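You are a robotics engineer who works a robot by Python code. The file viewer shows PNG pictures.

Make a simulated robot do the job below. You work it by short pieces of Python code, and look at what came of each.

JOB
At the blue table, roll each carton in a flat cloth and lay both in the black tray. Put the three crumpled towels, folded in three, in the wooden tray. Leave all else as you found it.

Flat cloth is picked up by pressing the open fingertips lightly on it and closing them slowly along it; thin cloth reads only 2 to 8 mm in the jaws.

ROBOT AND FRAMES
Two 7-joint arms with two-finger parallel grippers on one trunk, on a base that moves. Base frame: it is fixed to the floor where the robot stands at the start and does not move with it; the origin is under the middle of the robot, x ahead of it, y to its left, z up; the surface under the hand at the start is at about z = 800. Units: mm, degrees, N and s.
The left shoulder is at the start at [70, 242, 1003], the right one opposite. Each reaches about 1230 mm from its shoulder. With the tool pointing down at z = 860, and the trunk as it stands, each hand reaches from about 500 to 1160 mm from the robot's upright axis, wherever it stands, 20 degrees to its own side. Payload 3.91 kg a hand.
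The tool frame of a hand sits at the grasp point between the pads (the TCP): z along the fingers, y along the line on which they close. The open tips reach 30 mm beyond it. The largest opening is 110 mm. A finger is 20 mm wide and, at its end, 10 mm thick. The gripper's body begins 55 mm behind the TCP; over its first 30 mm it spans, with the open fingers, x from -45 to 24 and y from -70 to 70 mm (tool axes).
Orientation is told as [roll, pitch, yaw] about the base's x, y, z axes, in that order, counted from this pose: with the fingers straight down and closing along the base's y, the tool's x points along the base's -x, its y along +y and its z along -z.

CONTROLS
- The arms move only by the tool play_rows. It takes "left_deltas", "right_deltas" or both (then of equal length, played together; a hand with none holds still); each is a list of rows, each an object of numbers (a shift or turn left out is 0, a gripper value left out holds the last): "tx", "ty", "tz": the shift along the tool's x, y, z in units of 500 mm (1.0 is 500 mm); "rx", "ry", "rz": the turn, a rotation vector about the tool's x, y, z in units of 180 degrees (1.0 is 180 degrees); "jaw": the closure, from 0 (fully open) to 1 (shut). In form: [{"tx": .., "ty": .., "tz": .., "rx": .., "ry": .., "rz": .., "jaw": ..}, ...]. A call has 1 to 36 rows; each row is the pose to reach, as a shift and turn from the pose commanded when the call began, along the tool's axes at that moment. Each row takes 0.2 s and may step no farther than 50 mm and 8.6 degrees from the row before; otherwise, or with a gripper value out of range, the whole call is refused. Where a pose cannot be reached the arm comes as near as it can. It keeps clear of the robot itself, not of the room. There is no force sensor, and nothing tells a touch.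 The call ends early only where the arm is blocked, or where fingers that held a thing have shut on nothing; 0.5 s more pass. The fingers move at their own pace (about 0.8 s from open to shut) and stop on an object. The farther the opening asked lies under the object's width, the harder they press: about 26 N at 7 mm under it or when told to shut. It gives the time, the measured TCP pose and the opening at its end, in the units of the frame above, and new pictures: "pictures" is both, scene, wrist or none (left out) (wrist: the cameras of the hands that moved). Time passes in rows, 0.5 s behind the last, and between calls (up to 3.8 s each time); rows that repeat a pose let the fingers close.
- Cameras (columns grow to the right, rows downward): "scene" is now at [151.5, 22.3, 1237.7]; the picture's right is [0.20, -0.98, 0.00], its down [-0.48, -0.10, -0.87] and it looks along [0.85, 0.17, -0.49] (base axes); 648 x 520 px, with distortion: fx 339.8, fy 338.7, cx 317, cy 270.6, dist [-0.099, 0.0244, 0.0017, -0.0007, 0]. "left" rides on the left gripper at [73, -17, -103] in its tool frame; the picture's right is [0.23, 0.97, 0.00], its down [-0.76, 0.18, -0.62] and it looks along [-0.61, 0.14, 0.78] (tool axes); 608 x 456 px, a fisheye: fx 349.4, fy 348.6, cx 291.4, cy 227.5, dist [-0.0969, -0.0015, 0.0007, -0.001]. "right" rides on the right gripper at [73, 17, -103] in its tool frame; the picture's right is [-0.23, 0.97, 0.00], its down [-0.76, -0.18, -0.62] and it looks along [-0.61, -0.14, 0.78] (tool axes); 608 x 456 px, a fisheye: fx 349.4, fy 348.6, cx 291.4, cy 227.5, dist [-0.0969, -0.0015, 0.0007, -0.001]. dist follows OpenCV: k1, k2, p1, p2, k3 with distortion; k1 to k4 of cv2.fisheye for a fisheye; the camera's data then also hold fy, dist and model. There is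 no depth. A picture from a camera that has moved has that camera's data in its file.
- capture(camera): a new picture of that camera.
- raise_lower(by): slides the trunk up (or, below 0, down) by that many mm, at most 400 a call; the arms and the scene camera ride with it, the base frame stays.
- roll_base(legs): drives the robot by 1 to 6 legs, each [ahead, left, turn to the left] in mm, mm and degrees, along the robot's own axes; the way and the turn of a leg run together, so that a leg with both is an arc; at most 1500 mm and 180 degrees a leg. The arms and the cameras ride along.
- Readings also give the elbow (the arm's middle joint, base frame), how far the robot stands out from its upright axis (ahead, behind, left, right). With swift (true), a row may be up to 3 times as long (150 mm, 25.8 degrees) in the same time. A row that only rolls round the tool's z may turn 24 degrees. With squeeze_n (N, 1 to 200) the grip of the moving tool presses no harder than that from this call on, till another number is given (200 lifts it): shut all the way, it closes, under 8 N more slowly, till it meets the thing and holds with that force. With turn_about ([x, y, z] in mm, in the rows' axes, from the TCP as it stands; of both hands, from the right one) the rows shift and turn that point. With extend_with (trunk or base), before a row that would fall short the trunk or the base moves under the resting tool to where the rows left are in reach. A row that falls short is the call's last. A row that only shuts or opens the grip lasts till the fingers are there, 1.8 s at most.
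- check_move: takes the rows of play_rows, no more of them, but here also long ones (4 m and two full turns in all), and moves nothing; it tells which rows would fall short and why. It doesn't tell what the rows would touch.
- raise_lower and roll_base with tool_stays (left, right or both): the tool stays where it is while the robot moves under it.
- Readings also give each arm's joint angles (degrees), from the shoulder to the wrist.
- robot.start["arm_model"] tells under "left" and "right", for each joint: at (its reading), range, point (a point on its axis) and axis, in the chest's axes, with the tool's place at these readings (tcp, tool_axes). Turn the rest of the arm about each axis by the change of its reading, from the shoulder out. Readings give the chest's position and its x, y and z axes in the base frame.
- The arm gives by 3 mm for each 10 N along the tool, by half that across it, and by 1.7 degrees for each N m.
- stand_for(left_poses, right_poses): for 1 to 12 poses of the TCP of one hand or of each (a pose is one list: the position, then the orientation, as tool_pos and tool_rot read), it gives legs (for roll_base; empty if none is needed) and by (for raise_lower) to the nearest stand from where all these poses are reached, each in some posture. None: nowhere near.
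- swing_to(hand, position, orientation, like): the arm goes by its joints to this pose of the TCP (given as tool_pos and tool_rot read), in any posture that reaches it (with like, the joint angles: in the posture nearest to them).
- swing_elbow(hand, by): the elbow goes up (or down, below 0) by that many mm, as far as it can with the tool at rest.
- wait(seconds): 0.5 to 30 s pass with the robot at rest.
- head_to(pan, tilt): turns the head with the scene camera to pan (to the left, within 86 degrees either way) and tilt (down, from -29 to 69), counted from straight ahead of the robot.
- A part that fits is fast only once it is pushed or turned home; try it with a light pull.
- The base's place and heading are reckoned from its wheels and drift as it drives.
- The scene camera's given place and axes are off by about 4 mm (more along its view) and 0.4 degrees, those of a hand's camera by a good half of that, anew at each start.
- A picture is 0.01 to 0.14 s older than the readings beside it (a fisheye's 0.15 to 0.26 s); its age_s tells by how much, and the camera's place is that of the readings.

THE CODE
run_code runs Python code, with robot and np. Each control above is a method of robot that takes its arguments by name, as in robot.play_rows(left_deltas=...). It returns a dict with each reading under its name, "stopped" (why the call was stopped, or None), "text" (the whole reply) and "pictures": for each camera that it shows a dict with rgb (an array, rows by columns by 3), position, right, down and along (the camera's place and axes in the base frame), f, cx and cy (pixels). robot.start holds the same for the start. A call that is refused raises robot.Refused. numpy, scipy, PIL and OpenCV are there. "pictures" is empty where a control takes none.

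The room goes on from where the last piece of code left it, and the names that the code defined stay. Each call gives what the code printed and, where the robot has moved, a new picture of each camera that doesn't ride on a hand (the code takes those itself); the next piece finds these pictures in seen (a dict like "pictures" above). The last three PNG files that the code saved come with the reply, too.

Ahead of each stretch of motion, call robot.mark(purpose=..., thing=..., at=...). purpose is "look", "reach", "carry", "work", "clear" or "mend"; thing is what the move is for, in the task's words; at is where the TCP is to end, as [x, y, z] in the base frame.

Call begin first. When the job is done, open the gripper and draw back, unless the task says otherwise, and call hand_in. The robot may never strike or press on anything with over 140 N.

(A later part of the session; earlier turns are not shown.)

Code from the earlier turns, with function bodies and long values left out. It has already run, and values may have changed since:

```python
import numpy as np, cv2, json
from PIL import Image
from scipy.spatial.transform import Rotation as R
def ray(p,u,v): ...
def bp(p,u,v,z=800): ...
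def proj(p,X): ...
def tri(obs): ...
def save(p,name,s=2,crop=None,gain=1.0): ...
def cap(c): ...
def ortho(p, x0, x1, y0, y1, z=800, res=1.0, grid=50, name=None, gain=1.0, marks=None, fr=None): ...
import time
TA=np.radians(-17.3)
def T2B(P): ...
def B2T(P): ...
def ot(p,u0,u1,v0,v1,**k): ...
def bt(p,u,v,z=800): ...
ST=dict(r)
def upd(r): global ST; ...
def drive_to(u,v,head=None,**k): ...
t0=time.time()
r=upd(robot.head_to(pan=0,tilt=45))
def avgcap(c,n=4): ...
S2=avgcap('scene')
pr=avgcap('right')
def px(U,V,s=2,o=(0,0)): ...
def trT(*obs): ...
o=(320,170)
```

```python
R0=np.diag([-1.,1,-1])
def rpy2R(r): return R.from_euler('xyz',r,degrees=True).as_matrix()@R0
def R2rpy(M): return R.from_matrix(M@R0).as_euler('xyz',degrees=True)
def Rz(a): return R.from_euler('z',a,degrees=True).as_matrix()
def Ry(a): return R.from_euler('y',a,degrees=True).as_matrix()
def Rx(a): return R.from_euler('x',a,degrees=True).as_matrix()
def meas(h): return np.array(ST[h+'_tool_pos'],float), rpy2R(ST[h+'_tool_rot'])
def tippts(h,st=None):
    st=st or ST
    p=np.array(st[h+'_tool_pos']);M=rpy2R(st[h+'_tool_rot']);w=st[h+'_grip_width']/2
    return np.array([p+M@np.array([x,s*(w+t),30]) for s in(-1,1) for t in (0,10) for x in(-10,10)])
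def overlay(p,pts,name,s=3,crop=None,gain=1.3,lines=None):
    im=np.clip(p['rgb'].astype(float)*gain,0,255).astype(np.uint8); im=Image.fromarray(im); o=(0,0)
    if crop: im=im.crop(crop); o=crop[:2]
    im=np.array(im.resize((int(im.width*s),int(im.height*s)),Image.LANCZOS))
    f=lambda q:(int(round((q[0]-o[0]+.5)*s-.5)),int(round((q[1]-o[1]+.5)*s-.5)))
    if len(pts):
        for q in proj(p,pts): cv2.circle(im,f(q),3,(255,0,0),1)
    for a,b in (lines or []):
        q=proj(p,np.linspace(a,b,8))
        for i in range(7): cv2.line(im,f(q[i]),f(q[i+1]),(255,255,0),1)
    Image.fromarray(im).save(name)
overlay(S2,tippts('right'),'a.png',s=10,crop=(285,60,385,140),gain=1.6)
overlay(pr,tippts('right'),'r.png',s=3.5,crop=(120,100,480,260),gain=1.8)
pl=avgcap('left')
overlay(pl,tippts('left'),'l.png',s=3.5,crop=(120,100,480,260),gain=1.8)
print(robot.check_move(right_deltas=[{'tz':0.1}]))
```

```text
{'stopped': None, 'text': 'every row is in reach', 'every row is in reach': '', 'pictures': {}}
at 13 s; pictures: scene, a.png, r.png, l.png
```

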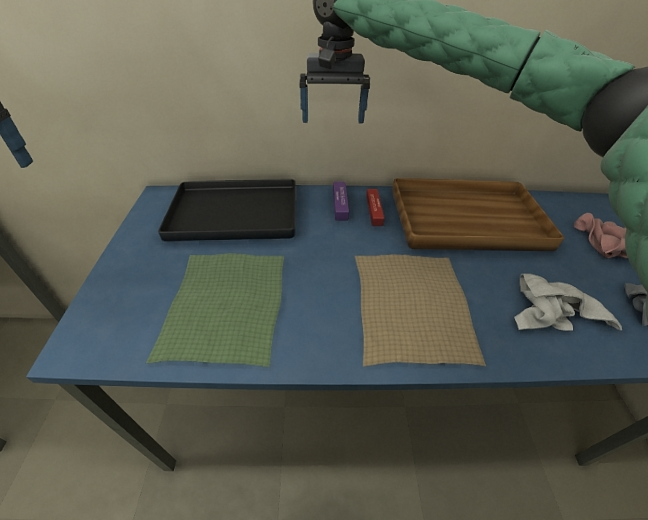

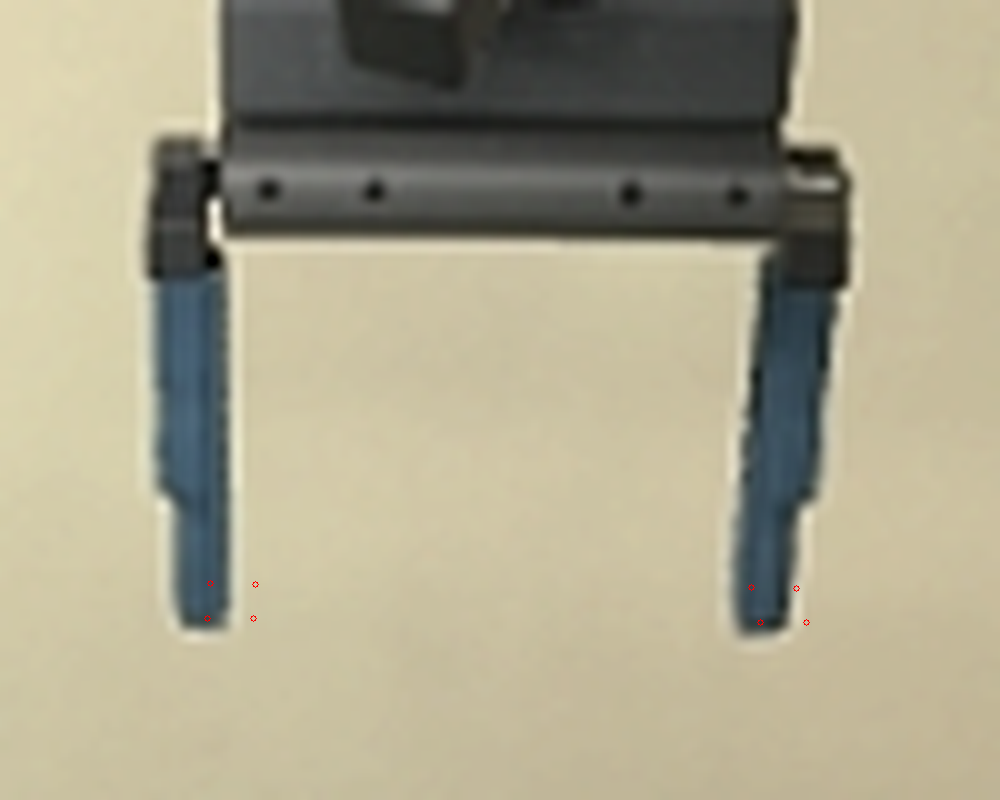

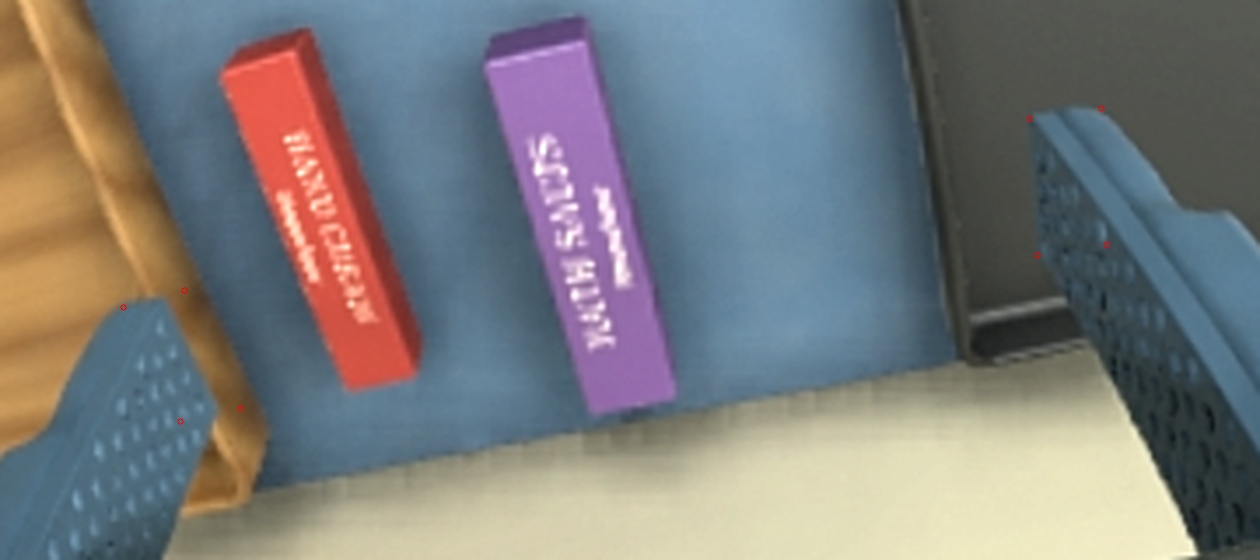

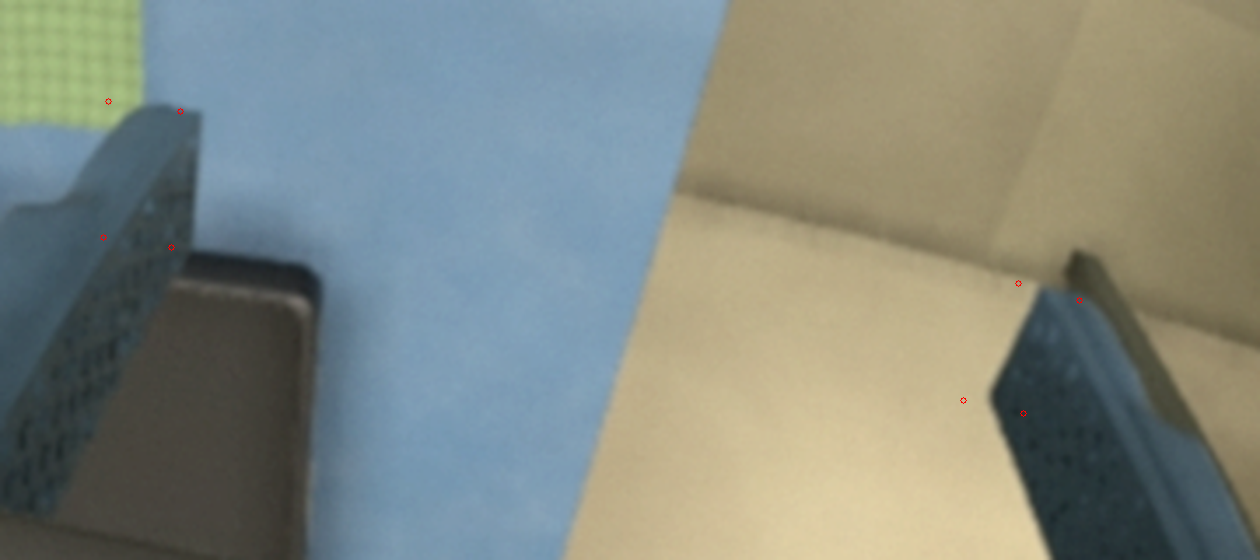

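```python
from scipy.optimize import least_squares
CAL={c:np.zeros(6) for c in('scene','left','right')}
def corr(p,c,x=None):
    x=CAL[c] if x is None else x
    q=dict(p); raw=p.get('raw') or {k:np.array(p[k]) for k in('position','right','down','along')}
    A=np.stack([raw['right'],raw['down'],raw['along']],1)
    U,_,Vt=np.linalg.svd(A);A=U@Vt
    q['position']=raw['position']+A@x[:3]; B=A@R.from_rotvec(np.radians(x[3:])).as_matrix()
    q['right'],q['down'],q['along']=B[:,0],B[:,1],B[:,2]; q['raw']=raw; q['cam']=c; return q
KN=[]  # (cam,p,uv,X,sig)
SH=[]  # ([(cam,p,uv)],z or None)
tr=tippts('right'); tl=tippts('left')
# order: s=-1:(in x-10,in x+10,out x-10,out x+10), s=+1 same
o=(120,100)
for i,(U,V) in {1:(163,297),0:(217,411),5:(1030,116),4:(1040,248)}.items(): KN.append(('right',pr,px(U,V,3.5,o),tr[i],1.2))
for i,(U,V) in {1:(202,112),0:(194,246),5:(1043,286),4:(990,398)}.items(): KN.append(('left',pl,px(U,V,3.5,o),tl[i],1.2))
KN.append(('scene',S2,px(204,628,10,(285,60)),(tr[5]+tr[7])/2,0.5))
KN.append(('scene',S2,px(762,633,10,(285,60)),(tr[1]+tr[3])/2,0.5))
o=(320,170)
for a,b in [((635,578),(411,224)),((768,578),(366,241)),((565,230),(477,416)),((690,230),(440,423)),((190,498),(575,223)),((345,498),(517,235)),((165,143),(626,428)),((302,143),(577,437))]:
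    SH.append(([('scene',S2,px(*a,12,o)),('right',pr,px(*b))],None))
SH.append(([('scene',S2,px(711,513)),('right',pr,px(448,22))],801))
SH.append(([('scene',S2,px(898,516)),('right',pr,px(154,151))],801))
save(pl,'l.png',gain=1.2)
def bundle(verbose=True):
    cs=['scene','left','right']; sig={'scene':[4,4,6,.4,.4,.4],'left':[2.3,2.3,3.5,.25,.25,.25],'right':[2.3,2.3,3.5,.25,.25,.25]}
    X0=[tri([(corr(p,c),)+tuple(uv) for c,p,uv in ob])[0] for ob,z in SH]
    def f(x):
        cal={c:x[6*i:6*i+6] for i,c in enumerate(cs)}; res=[]
        for c in cs: res+=list(cal[c]/sig[c])
        for c,p,uv,X,sg in KN: res+=list((proj(corr(p,c,cal[c]),X)[0]-uv)/sg)
        for j,(ob,z) in enumerate(SH):
            X=x[18+3*j:21+3*j]
            for c,p,uv in ob: res+=list((proj(corr(p,c,cal[c]),X)[0]-uv)/0.8)
            if z is not None: res.append((X[2]-z)/1.5)
        return np.array(res)
    s=least_squares(f,np.concatenate([np.concatenate([CAL[c] for c in cs])]+X0),loss='soft_l1')
    for i,c in enumerate(cs): CAL[c]=s.x[6*i:6*i+6]
    if verbose:
        print({c:CAL[c].round(2) for c in cs}, 'rms',np.sqrt(np.mean(s.fun**2)))
    return B2T(s.x[18:].reshape(-1,3)).round(1)
print(bundle())
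```

```text
{'scene': array([ 1.15, -1.44,  3.43,  0.17,  0.29,  0.07]), 'left': array([-3.23, -0.27,  0.68, -0.01, -0.1 ,  0.05]), 'right': array([ 1.35, -0.68,  4.37,  0.03,  0.06,  0.03])} rms 0.4208051337047151
[[ 930.6  817.6  832.4]
 [ 933.1  783.6  831.7]
 [1089.1  815.8  831.6]
 [1089.3  785.   831. ]
 [ 956.1  921.5  836.3]
 [ 955.3  884.1  837.5]
 [1120.   922.6  837.7]
 [1119.7  885.5  838.5]
 [ 801.9  872.6  800.9]
 [ 800.4  621.   800.8]]
at 13 s; pictures: l.png
```

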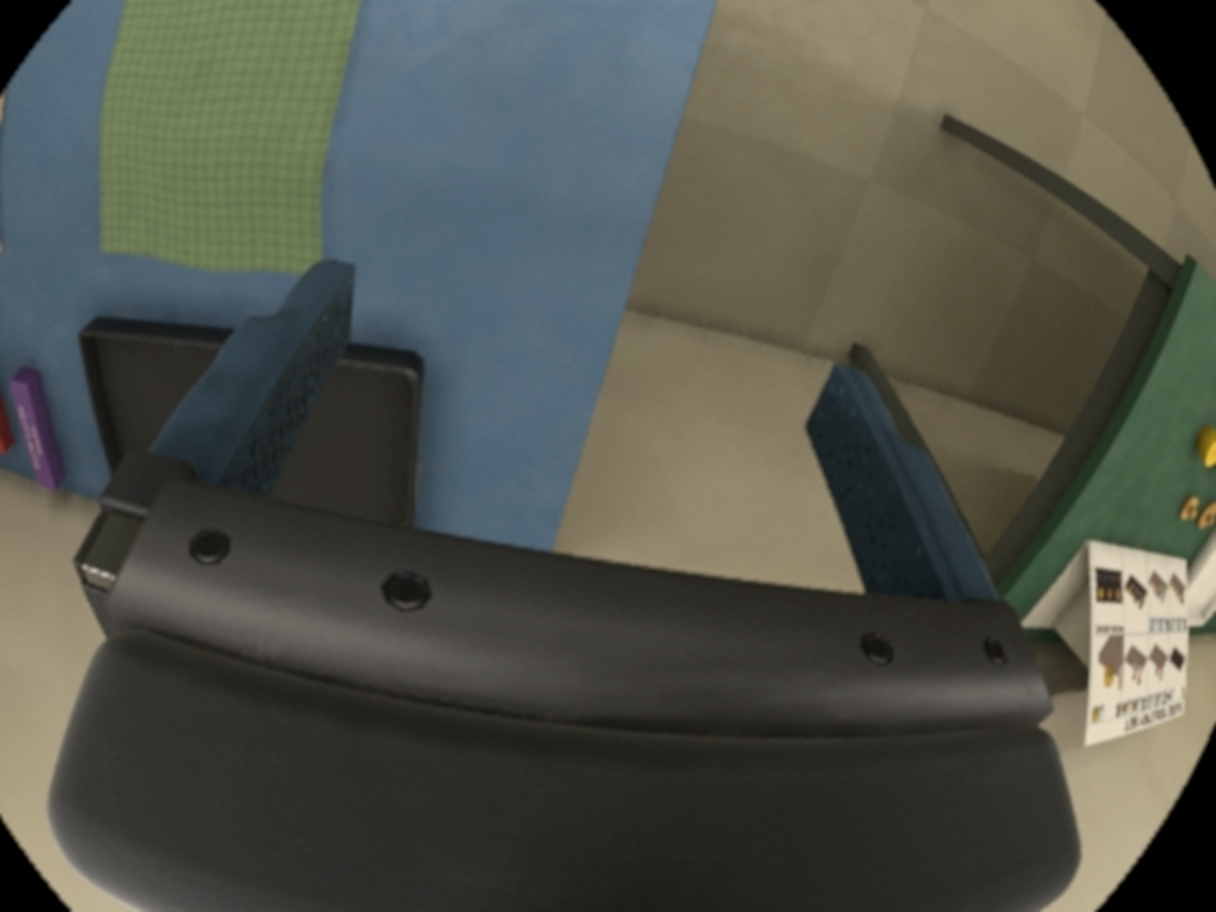

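```python
from scipy.interpolate import PchipInterpolator
from scipy.spatial.transform import Slerp
def cap(c): return corr(robot.capture(camera=c)['pictures'][c],c)
def avgcap(c,n=3):
    ps=[cap(c) for _ in range(n)]
    p=dict(ps[-1]); p['rgb']=np.mean([q['rgb'].astype(float) for q in ps],0).round().astype(np.uint8); return p
def ori(yaw=0,tilt=0,roll=0):
    # table frame; tilt>0: tips swing towards the hand's own 'ahead' (away from its camera); roll about that ahead axis
    return Rz(yaw)@Ry(-tilt)@Rx(roll)@R0
def RT(): return Rz(np.degrees(TA))
CMD={}; JAW={'left':110.,'right':110.}
def sync(hs=('left','right')):
    for h in hs:
        p,M=meas(h); CMD[h]=(B2T(p),RT().T@M)
sync()
def tip(h):
    p,M=CMD[h]; return p+M[:,2]*30
def mtip(h):
    p,M=meas(h); return B2T(p+M[:,2]*30)
def K(p=None,M=None,w=None,n=None): return dict(p=p,M=M,w=w,n=n)   # p = point between the finger TIPS, table frame
def plan(keys,v=42,om=7.0):
    # keys: {hand:[K,...]} equal length lists
    hs=list(keys); N=len(keys[hs[0]]); P={};Ms={};W={}
    for h in hs:
        P[h]=[tip(h)];Ms[h]=[CMD[h][1]];W[h]=[JAW[h]]
        for k in keys[h]:
            P[h].append(np.array(k['p'],float) if k['p'] is not None else P[h][-1]); Ms[h].append(k['M'] if k['M'] is not None else Ms[h][-1]); W[h].append(k['w'] if k['w'] is not None else W[h][-1])
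    ang={h:[np.degrees(R.from_matrix(Ms[h][i].T@Ms[h][i+1]).magnitude()) for i in range(N)] for h in hs}
    ns=[]
    for i in range(N):
        n=max([keys[h][i]['n'] or 1 for h in hs])
        for h in hs: n=max(n,int(np.ceil(np.linalg.norm(P[h][i+1]-P[h][i])/v)),int(np.ceil(ang[h][i]/om)))
        ns.append(n)
    for it in range(60):
        t=np.concatenate([[0],np.cumsum(ns)]); tt=np.arange(1,t[-1]+1); out={}; bad=set()
        for h in hs:
            pp=PchipInterpolator(t,np.array(P[h]))(tt); ww=np.interp(tt,t,W[h])
            MM=Slerp(t,R.from_matrix(np.array(Ms[h])))(tt).as_matrix()
            tcp=pp-30*MM[:,:,2]; out[h]=(tcp,MM,ww)
            d=np.linalg.norm(np.diff(np.vstack([CMD[h][0],tcp]),axis=0),axis=1)
            for j in np.where(d>49)[0]: bad.add(int(np.searchsorted(t,j+1)-1))
        if not bad: break
        for i in bad: ns[i]+=1
    return out
def torows(h,tcp,MM,ww):
    p0,M0=CMD[h]; rows=[]
    for p,M,w in zip(tcp,MM,ww):
        d=M0.T@(p-p0)/500; rv=R.from_matrix(M0.T@M).as_rotvec()/np.pi
        rows.append(dict(tx=float(d[0]),ty=float(d[1]),tz=float(d[2]),rx=float(rv[0]),ry=float(rv[1]),rz=float(rv[2]),jaw=float(np.clip(1-w/110,0,1))))
    return rows
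def report(hs=('left','right')):
    for h in hs:
        p,M=meas(h); e=np.degrees(R.from_matrix((RT()@CMD[h][1]).T@M).magnitude())
        print(h,'tip',mtip(h).round(1),'err',(mtip(h)-tip(h)).round(1),'rot err %.1f'%e,'w',ST[h+'_grip_width'],'q',np.round(ST[h+'_joint angles']).astype(int),'elbow',B2T(ST[h+'_elbow']).round())
def play(out,check=True,dry=False,quiet=False,**kw):
    hs=list(out); n=len(out[hs[0]][0]); 
    nch=int(np.ceil(n/36)); sz=int(np.ceil(n/nch))
    for a in range(0,n,sz):
        args={h+'_deltas':torows(h,*[x[a:a+sz] for x in out[h]]) for h in hs}
        if check or dry:
            c=robot.check_move(**args)
            if 'every row is in reach' not in c['text'] or dry:
                print('CHECK:',n,c['text']); 
                if not dry: raise RuntimeError('not in reach')
            if dry: continue
        r=upd(robot.play_rows(**args,**kw))
        for h in hs:
            j=min(a+sz,n)-1; CMD[h]=(out[h][0][j],out[h][1][j]); JAW[h]=out[h][2][j]
        if r['stopped']:
            print('STOPPED',r['stopped']); report(hs); print(r['text']); sync(hs); raise RuntimeError('stopped')
    if not dry and not quiet: print('rows',n,'clock',ST['clock']); report(hs)
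def go(L=None,Rr=None,v=42,om=7.0,**kw):
    keys={}
    if L: keys['left']=L
    if Rr: keys['right']=Rr
    return play(plan(keys,v,om),**kw)
def mark(purpose,thing,at): robot.mark(purpose=purpose,thing=thing,at=[float(x) for x in T2B(np.array(at,float)+[0,0,30]).round()])
mark('reach','red carton',[1010.5,800.5,808])
go(Rr=[K([985,815,930],ori(0,0),66),K([1010.5,800.5,865],ori(0,0),62,n=3)])
pr=avgcap('right'); 
ot(pr,880,1160,680,980,z=831,res=0.35,grid=20,name='r.png',gain=1.3);
```

```text
rows 10 clock 16.1
right tip [1009.1  799.7  866.6] err [-1.4 -0.8  1.6] rot err 0.2 w 63.1 q [ 84  25 -91  59  86 -84  35] elbow [ 572.  540. 1148.]
at 16 s; pictures: scene, r.png
```

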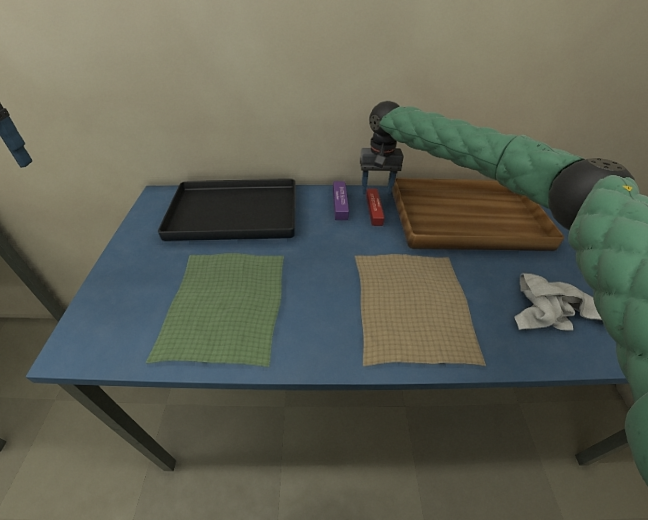

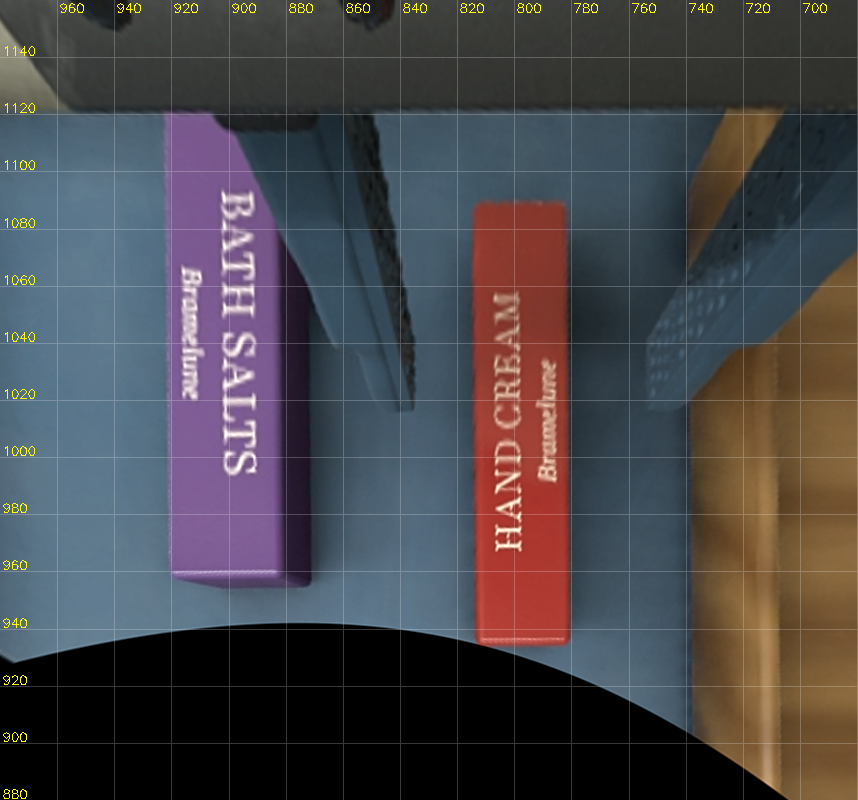

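```python
S2=corr(S2,'scene')
for n,q in dict(tNL=(726,731),tNR=(972,732),tNM=(850,727),tFL=(711,513),tFR=(898,516),gNL=(293,725),gNR=(539,733),gFL=(379,511),gFR=(569,513),edge=(640,767)).items(): print(n,bt(S2,*px(*q),801).round())
go(Rr=[K([1012.5,798.8,809],None,56,n=3),K(w=0,n=1),K(n=2)],squeeze_n=6)
pr=avgcap('right'); save(pr,'r.png',gain=1.3)
```

```text
tNL [481. 880. 801.]
tNR [478. 628. 801.]
tNM [485. 754. 801.]
tFL [801. 873. 801.]
tFR [800. 621. 801.]
gNL [ 479. 1319.  801.]
gNR [ 477. 1067.  801.]
gFL [ 801. 1316.  801.]
gFR [ 799. 1060.  801.]
edge [442. 966. 801.]
rows 6 clock 19.0
right tip [1011.3  797.9  810.6] err [-1.2 -0.9  1.6] rot err 0.4 w 38.5 q [ 81  23 -92  56  86 -81  34] elbow [ 573.  550. 1121.]
at 19 s; pictures: scene, r.png
```

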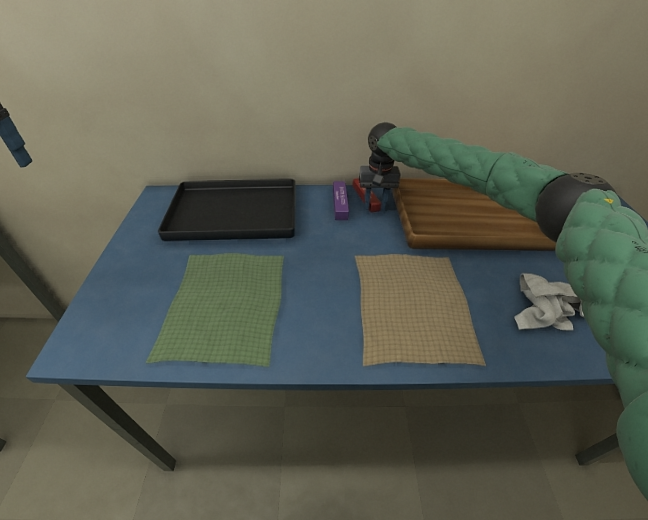

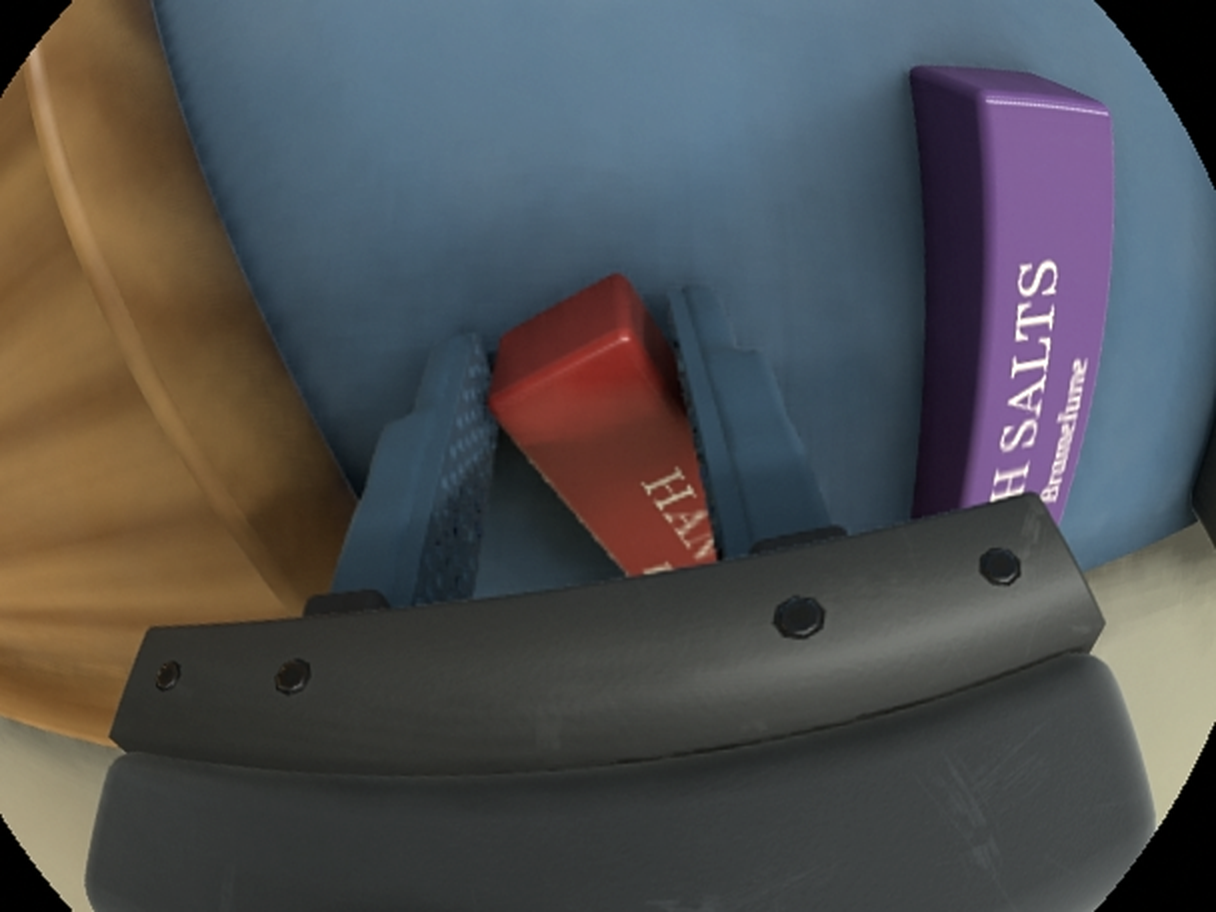

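```python
S=avgcap('scene'); save(S,'a.png',s=10,crop=(320,140,420,240),gain=1.6)
pl=avgcap('left'); save(pl,'l.png',s=8,crop=(0,150,110,270),gain=1.6)
pr2=cap('right'); save(pr2,'r.png',gain=1.3)
print(ST['text'])
```

```text
clock: 19.0
left_tool_pos: [1028.7, 1246.6, 1202.9]
left_tool_rot: [0.0, 0.0, -16.7]
left_grip_width: 110.0
left_joint angles: [137.5, 77.3, -121.1, 112.9, 104.6, -100.2, 34.1]
left_elbow: [679.0, 1604.0, 1300.0]
right_tool_pos: [1202.9, 461.0, 840.6]
right_tool_rot: [0.0, 0.2, -17.0]
right_grip_width: 38.5
right_joint angles: [81.0, 23.4, -91.8, 56.3, 86.1, -80.6, 33.7]
right_elbow: [711.0, 355.0, 1121.0]
right joints allow a turn about the tool's z of: [140.0, -200.0]
trunk travel left (down, up): [-648.0, 292.0]
robot x, y, heading: [284.6, 926.7, -16.7]
stands out: [1080.0, 270.0, 860.0, 500.0]
chest position: [293.8, 925.9, 1201.3]
chest axes: [[0.9578, -0.2873, -0.0095], [0.2873, 0.9579, -0.0028], [0.01, 0.0, 1.0]]
head pan, tilt: [0.0, 44.9]
at 19 s; pictures: a.png, l.png, r.png
```

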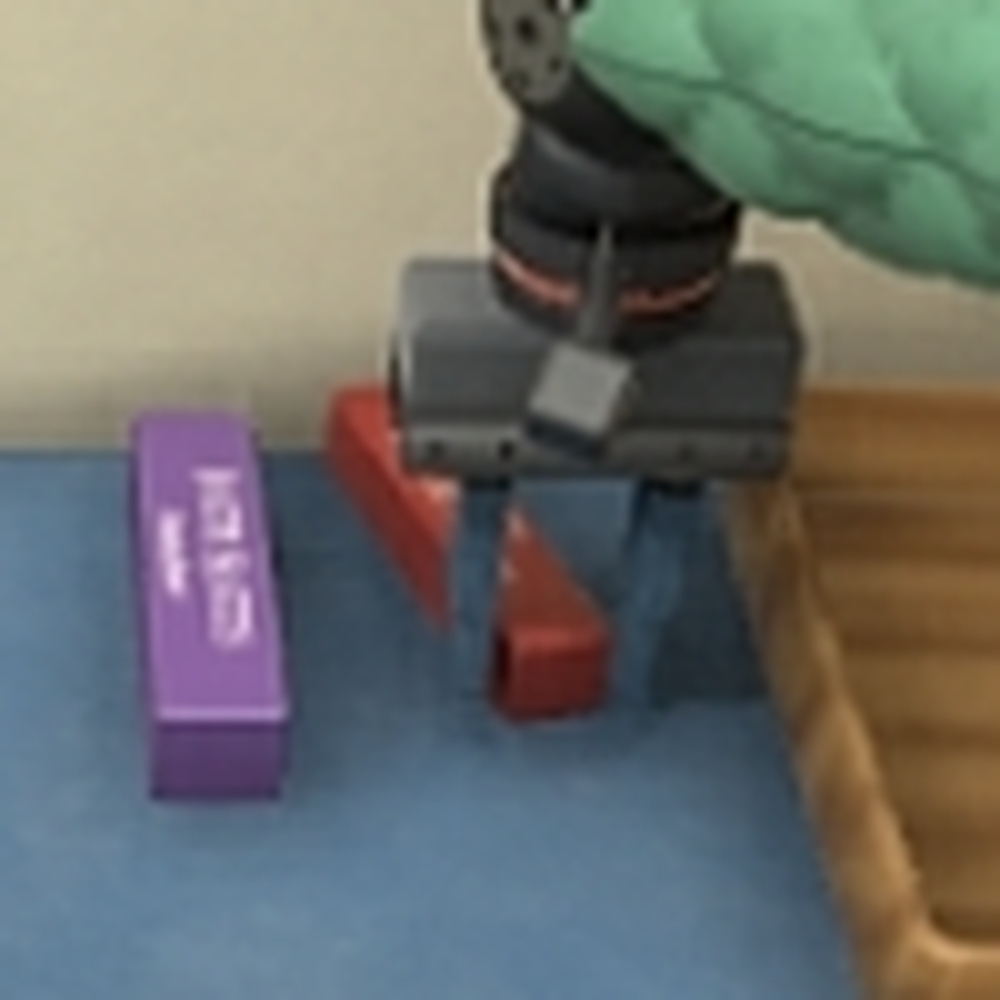

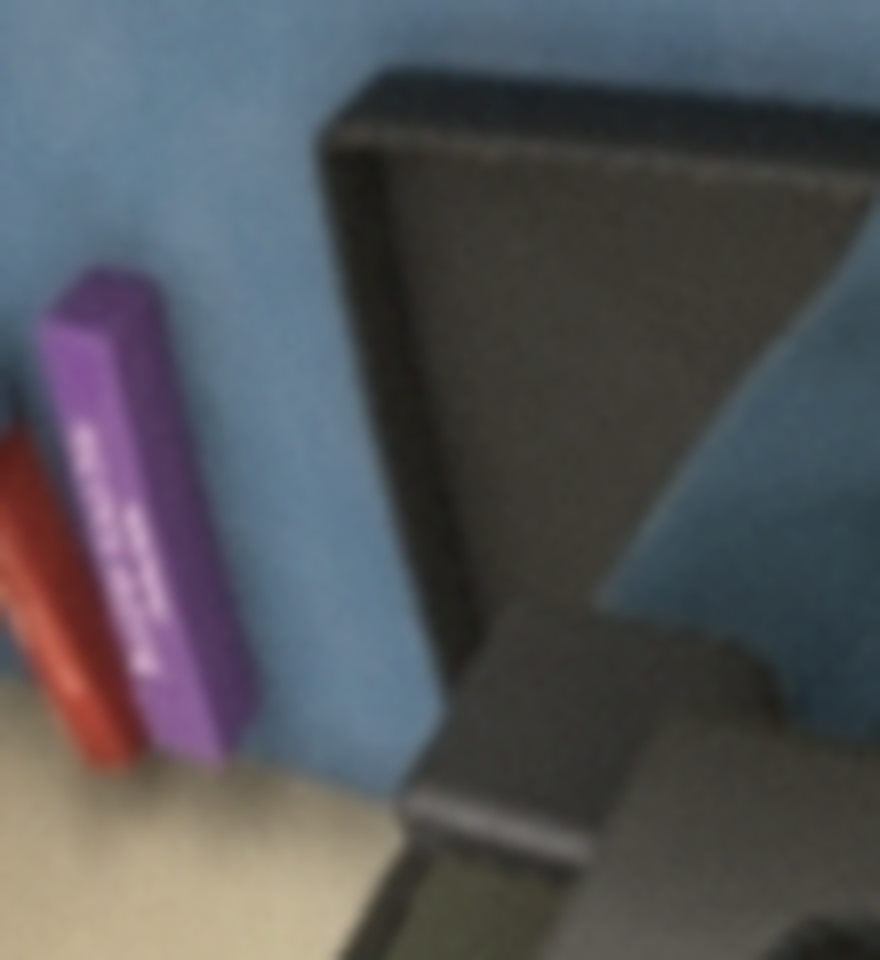

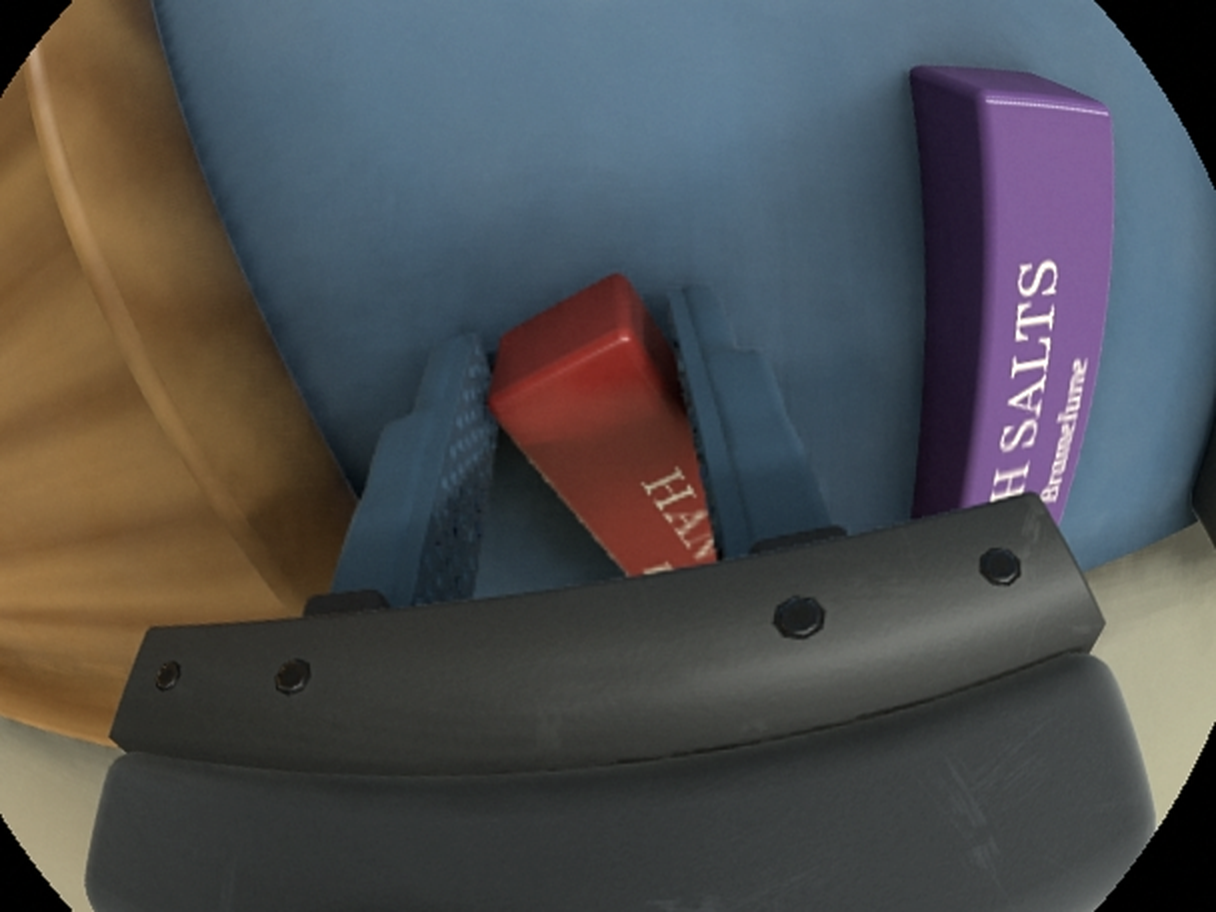

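```python
o=(320,140)
for n,q,z in [('nTL',(508,632),830),('nTR',(610,628),830),('fTL',(338,395),830),('nBL',(505,718),800),('nBR',(603,712),800),('fBL',(325,450),800)]: print(n,bt(S,*px(*q,10,o),z).round())
for n,q,z in [('nTL',(627,338),830),('nTR',(492,408),830),('R edge',(628,575),830),('nBL',(620,273),800)]: print(n,bt(pr2,*px(*q),z).round(1))
print(trT((S,px(508,632,10,o)),(pr2,px(627,338))),trT((S,px(610,628,10,o)),(pr2,px(492,408))),trT((S,px(505,718,10,o)),(pr2,px(620,273))))
print('wall/table back edge',bt(S,*px(300,453,10,o),800))
```

```text
nTL [1009.  813.  830.]
nTR [1012.  782.  830.]
fTL [1149.  855.  830.]
nBL [1007.  811.  800.]
nBR [1011.  780.  800.]
fBL [1163.  856.  800.]
nTL [999.7 809.  830. ]
nTR [1008.8  781.3  830. ]
R edge [1060.9  797.8  830. ]
nBL [999.9 809.2 800. ]
(array([996.1, 812.5, 838.1]), [3.1, 3.1]) (array([1006.1,  782.9,  834.2]), [0.3, 0.3]) (array([997.7, 811.1, 806. ]), [1.7, 1.7])
wall/table back edge [1161.22552061  864.65198517  800.        ]
at 19 s; pictures: none, as the robot has not moved
```

```python
mark('mend','red carton',[1068,815,811])
go(Rr=[K(w=62,n=2),K([1069,816,811],ori(17.5,10),58,n=4),K(w=46,n=2)],squeeze_n=6)
pr=avgcap('right'); save(pr,'r.png',gain=1.3)
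ot(pr,960,1180,700,920,z=830,res=0.3,grid=20,name='b.png',gain=1.3);
```

```text
rows 8 clock 21.9
right tip [1068.3  815.5  812.7] err [-0.7 -0.5  1.7] rot err 0.3 w 47.3 q [ 80  20 -90  50  82 -72  14] elbow [ 580.  579. 1114.]
at 22 s; pictures: scene, r.png, b.png
```

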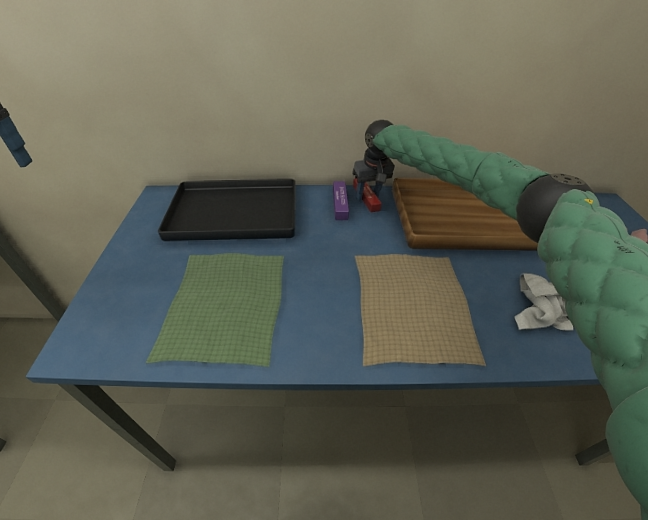

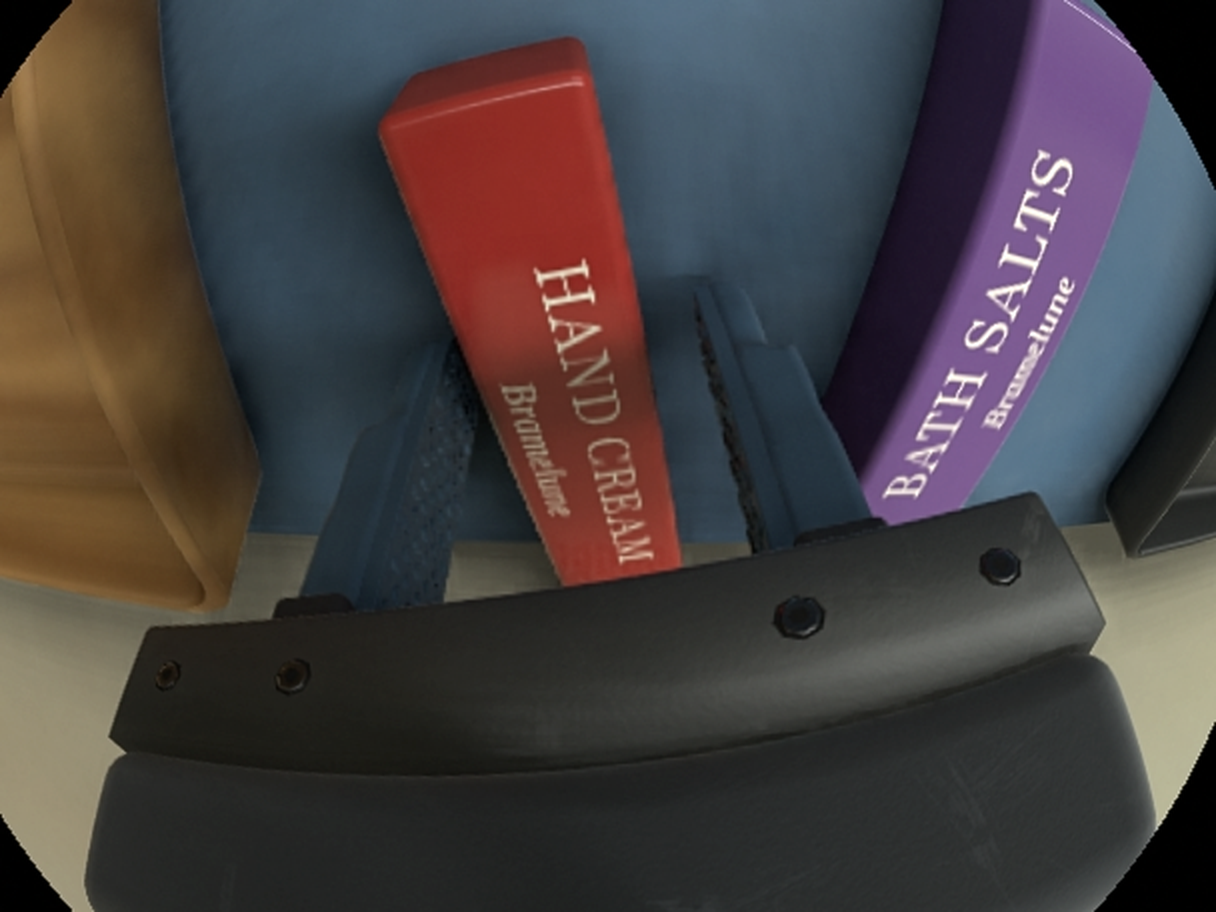

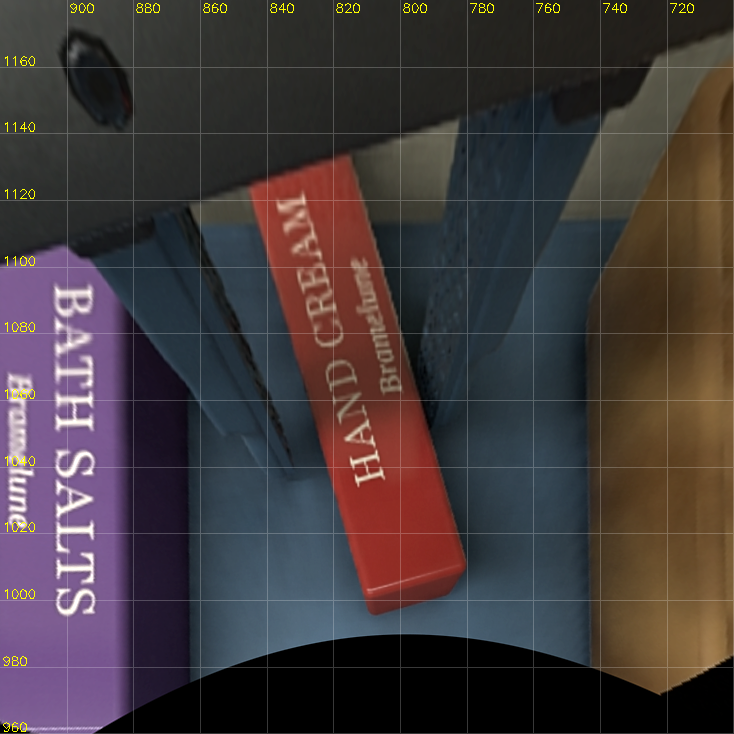

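```python
go(Rr=[K([1070,812.5,810],None,38,n=2),K(w=24,n=4),K(n=2)],squeeze_n=6)
pr=avgcap('right'); save(pr,'r.png',gain=1.3)
```

```text
rows 8 clock 24.0
right tip [1068.8  812.   811.4] err [-1.2 -0.5  1.4] rot err 0.2 w 33.1 q [ 81  20 -91  50  83 -71  14] elbow [ 581.  577. 1117.]
at 24 s; pictures: scene, r.png
```

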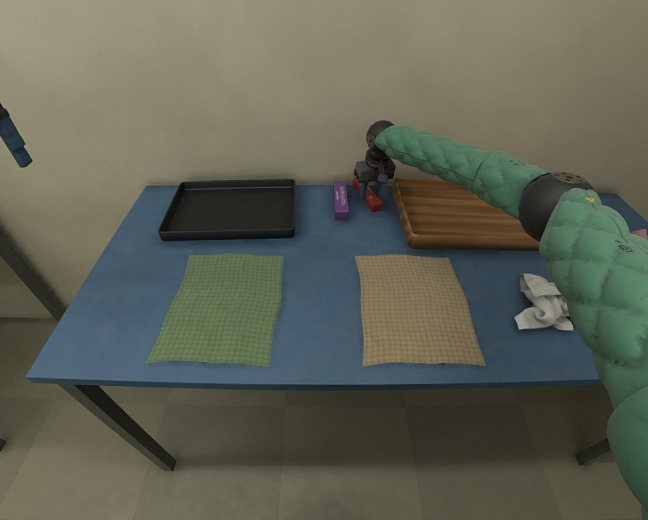

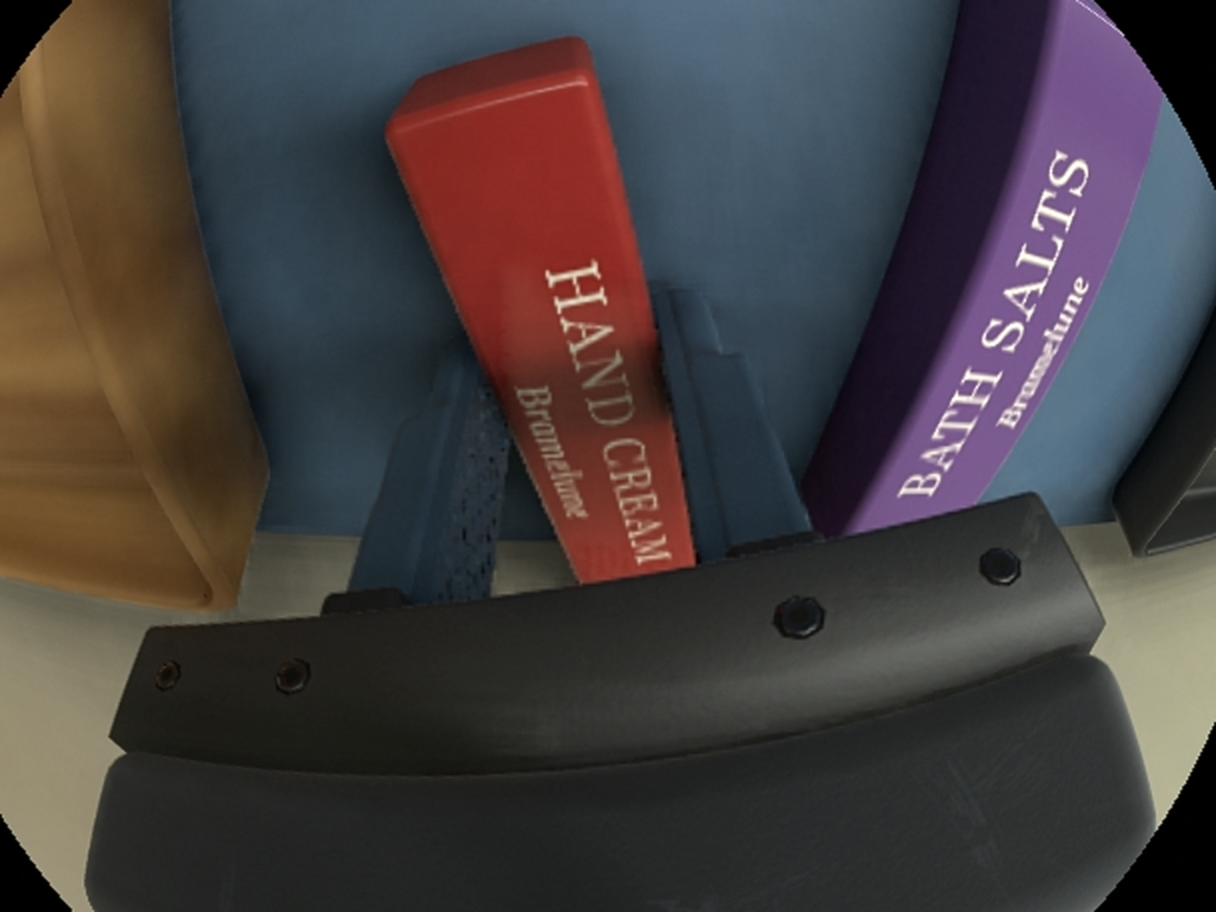

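```python
mark('carry','red carton onto the tan cloth',[597,742,812])
go(Rr=[K([1040,808,875],ori(17.5,10),n=3),K([820,770,905],ori(55,10)),K([610,743,860],ori(90,10)),K([598,742,826],None,n=2),K([598,742,812],None,n=2)],
   L=[K([600,1420,1140],ori(0,3),100),K([560,1210,1040],ori(0,14),75),K([515,1020,945],ori(0,24),55),K([505,985,925],ori(0,27),50),K([500,965,915],ori(0,28),48)])
pl=avgcap('left'); save(pl,'l.png',gain=1.2)
```

```text
rows 19 clock 29.2
left tip [498.  964.5 916.4] err [-2.  -0.5  1.4] rot err 0.2 w 47.1 q [ 108   21 -119  142   57  -78  126] elbow [ 557. 1378. 1344.]
right tip [596.4 741.8 813.2] err [-1.6 -0.2  1.2] rot err 0.1 w 33.1 q [ 77  61 -96 125  79 -71 -25] elbow [ 356.  273. 1135.]
at 29 s; pictures: scene, l.png
```

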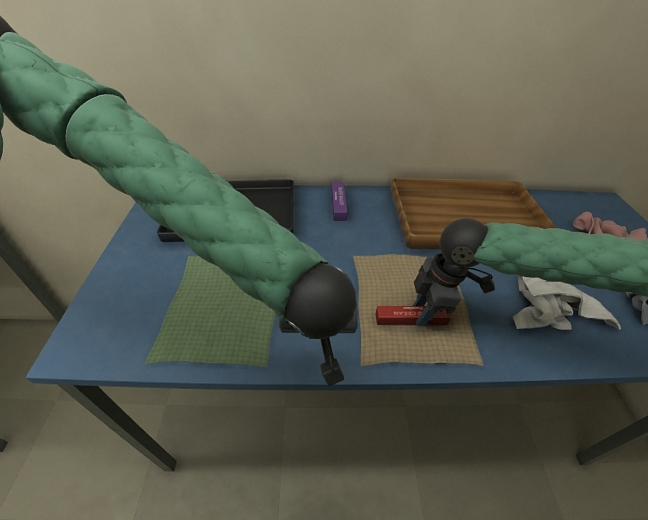

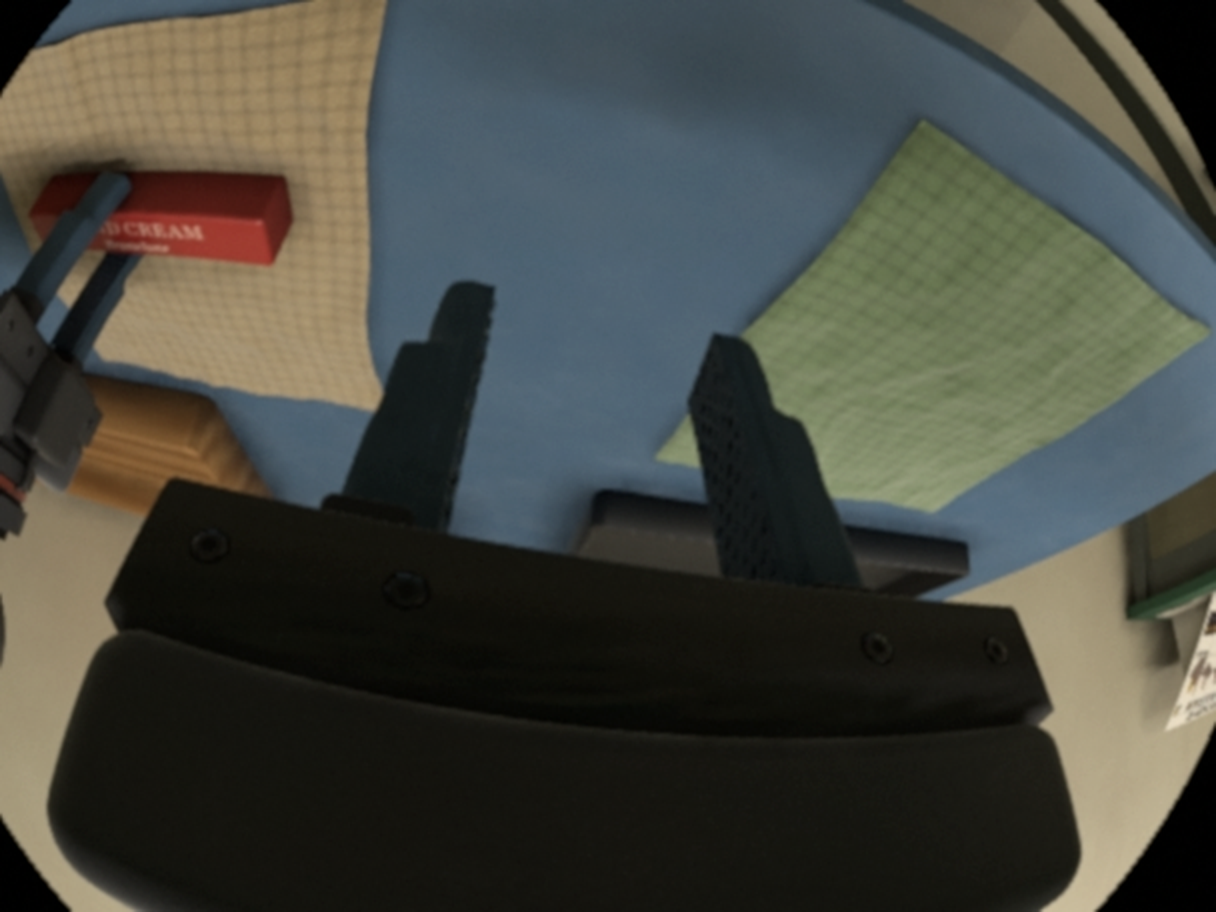

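```python
S=avgcap('scene'); ot(S,430,830,560,940,z=801,res=0.45,grid=20,name='a.png',gain=1.3)
ot(pl,430,830,560,940,z=801,res=0.45,grid=20,name='b.png',gain=1.3)
for t in (10,20,30):
    print(t); go(Rr=[K([598,742,870],None,56),K([492,650,830],ori(0,t),44),K([492,650,802])],L=[K(),K([492,858,830],ori(0,t),44),K([492,858,802])],dry=True)
```

```text
10
CHECK: 16 every row is in reach
20
CHECK: 16 right hand would fall short: row 15 (row 15: joint 4 at its end (1 is at the shoulder); short by 4.0 mm and 4.0 degrees; another posture of the arm reaches the last pose; with extend_with the robot looks for a place from which the rows are in reach)
30
CHECK: 17 right hand would fall short: row 13, 14, 15, 16, 17 (row 13: joint 4 at its end (1 is at the shoulder); short by 11.0 mm and 5.0 degrees; the last pose is in reach with the trunk moved by 50.0 mm; with extend_with the robot looks for a place from which the rows are in reach)
at 29 s; pictures: scene, a.png, b.png
```

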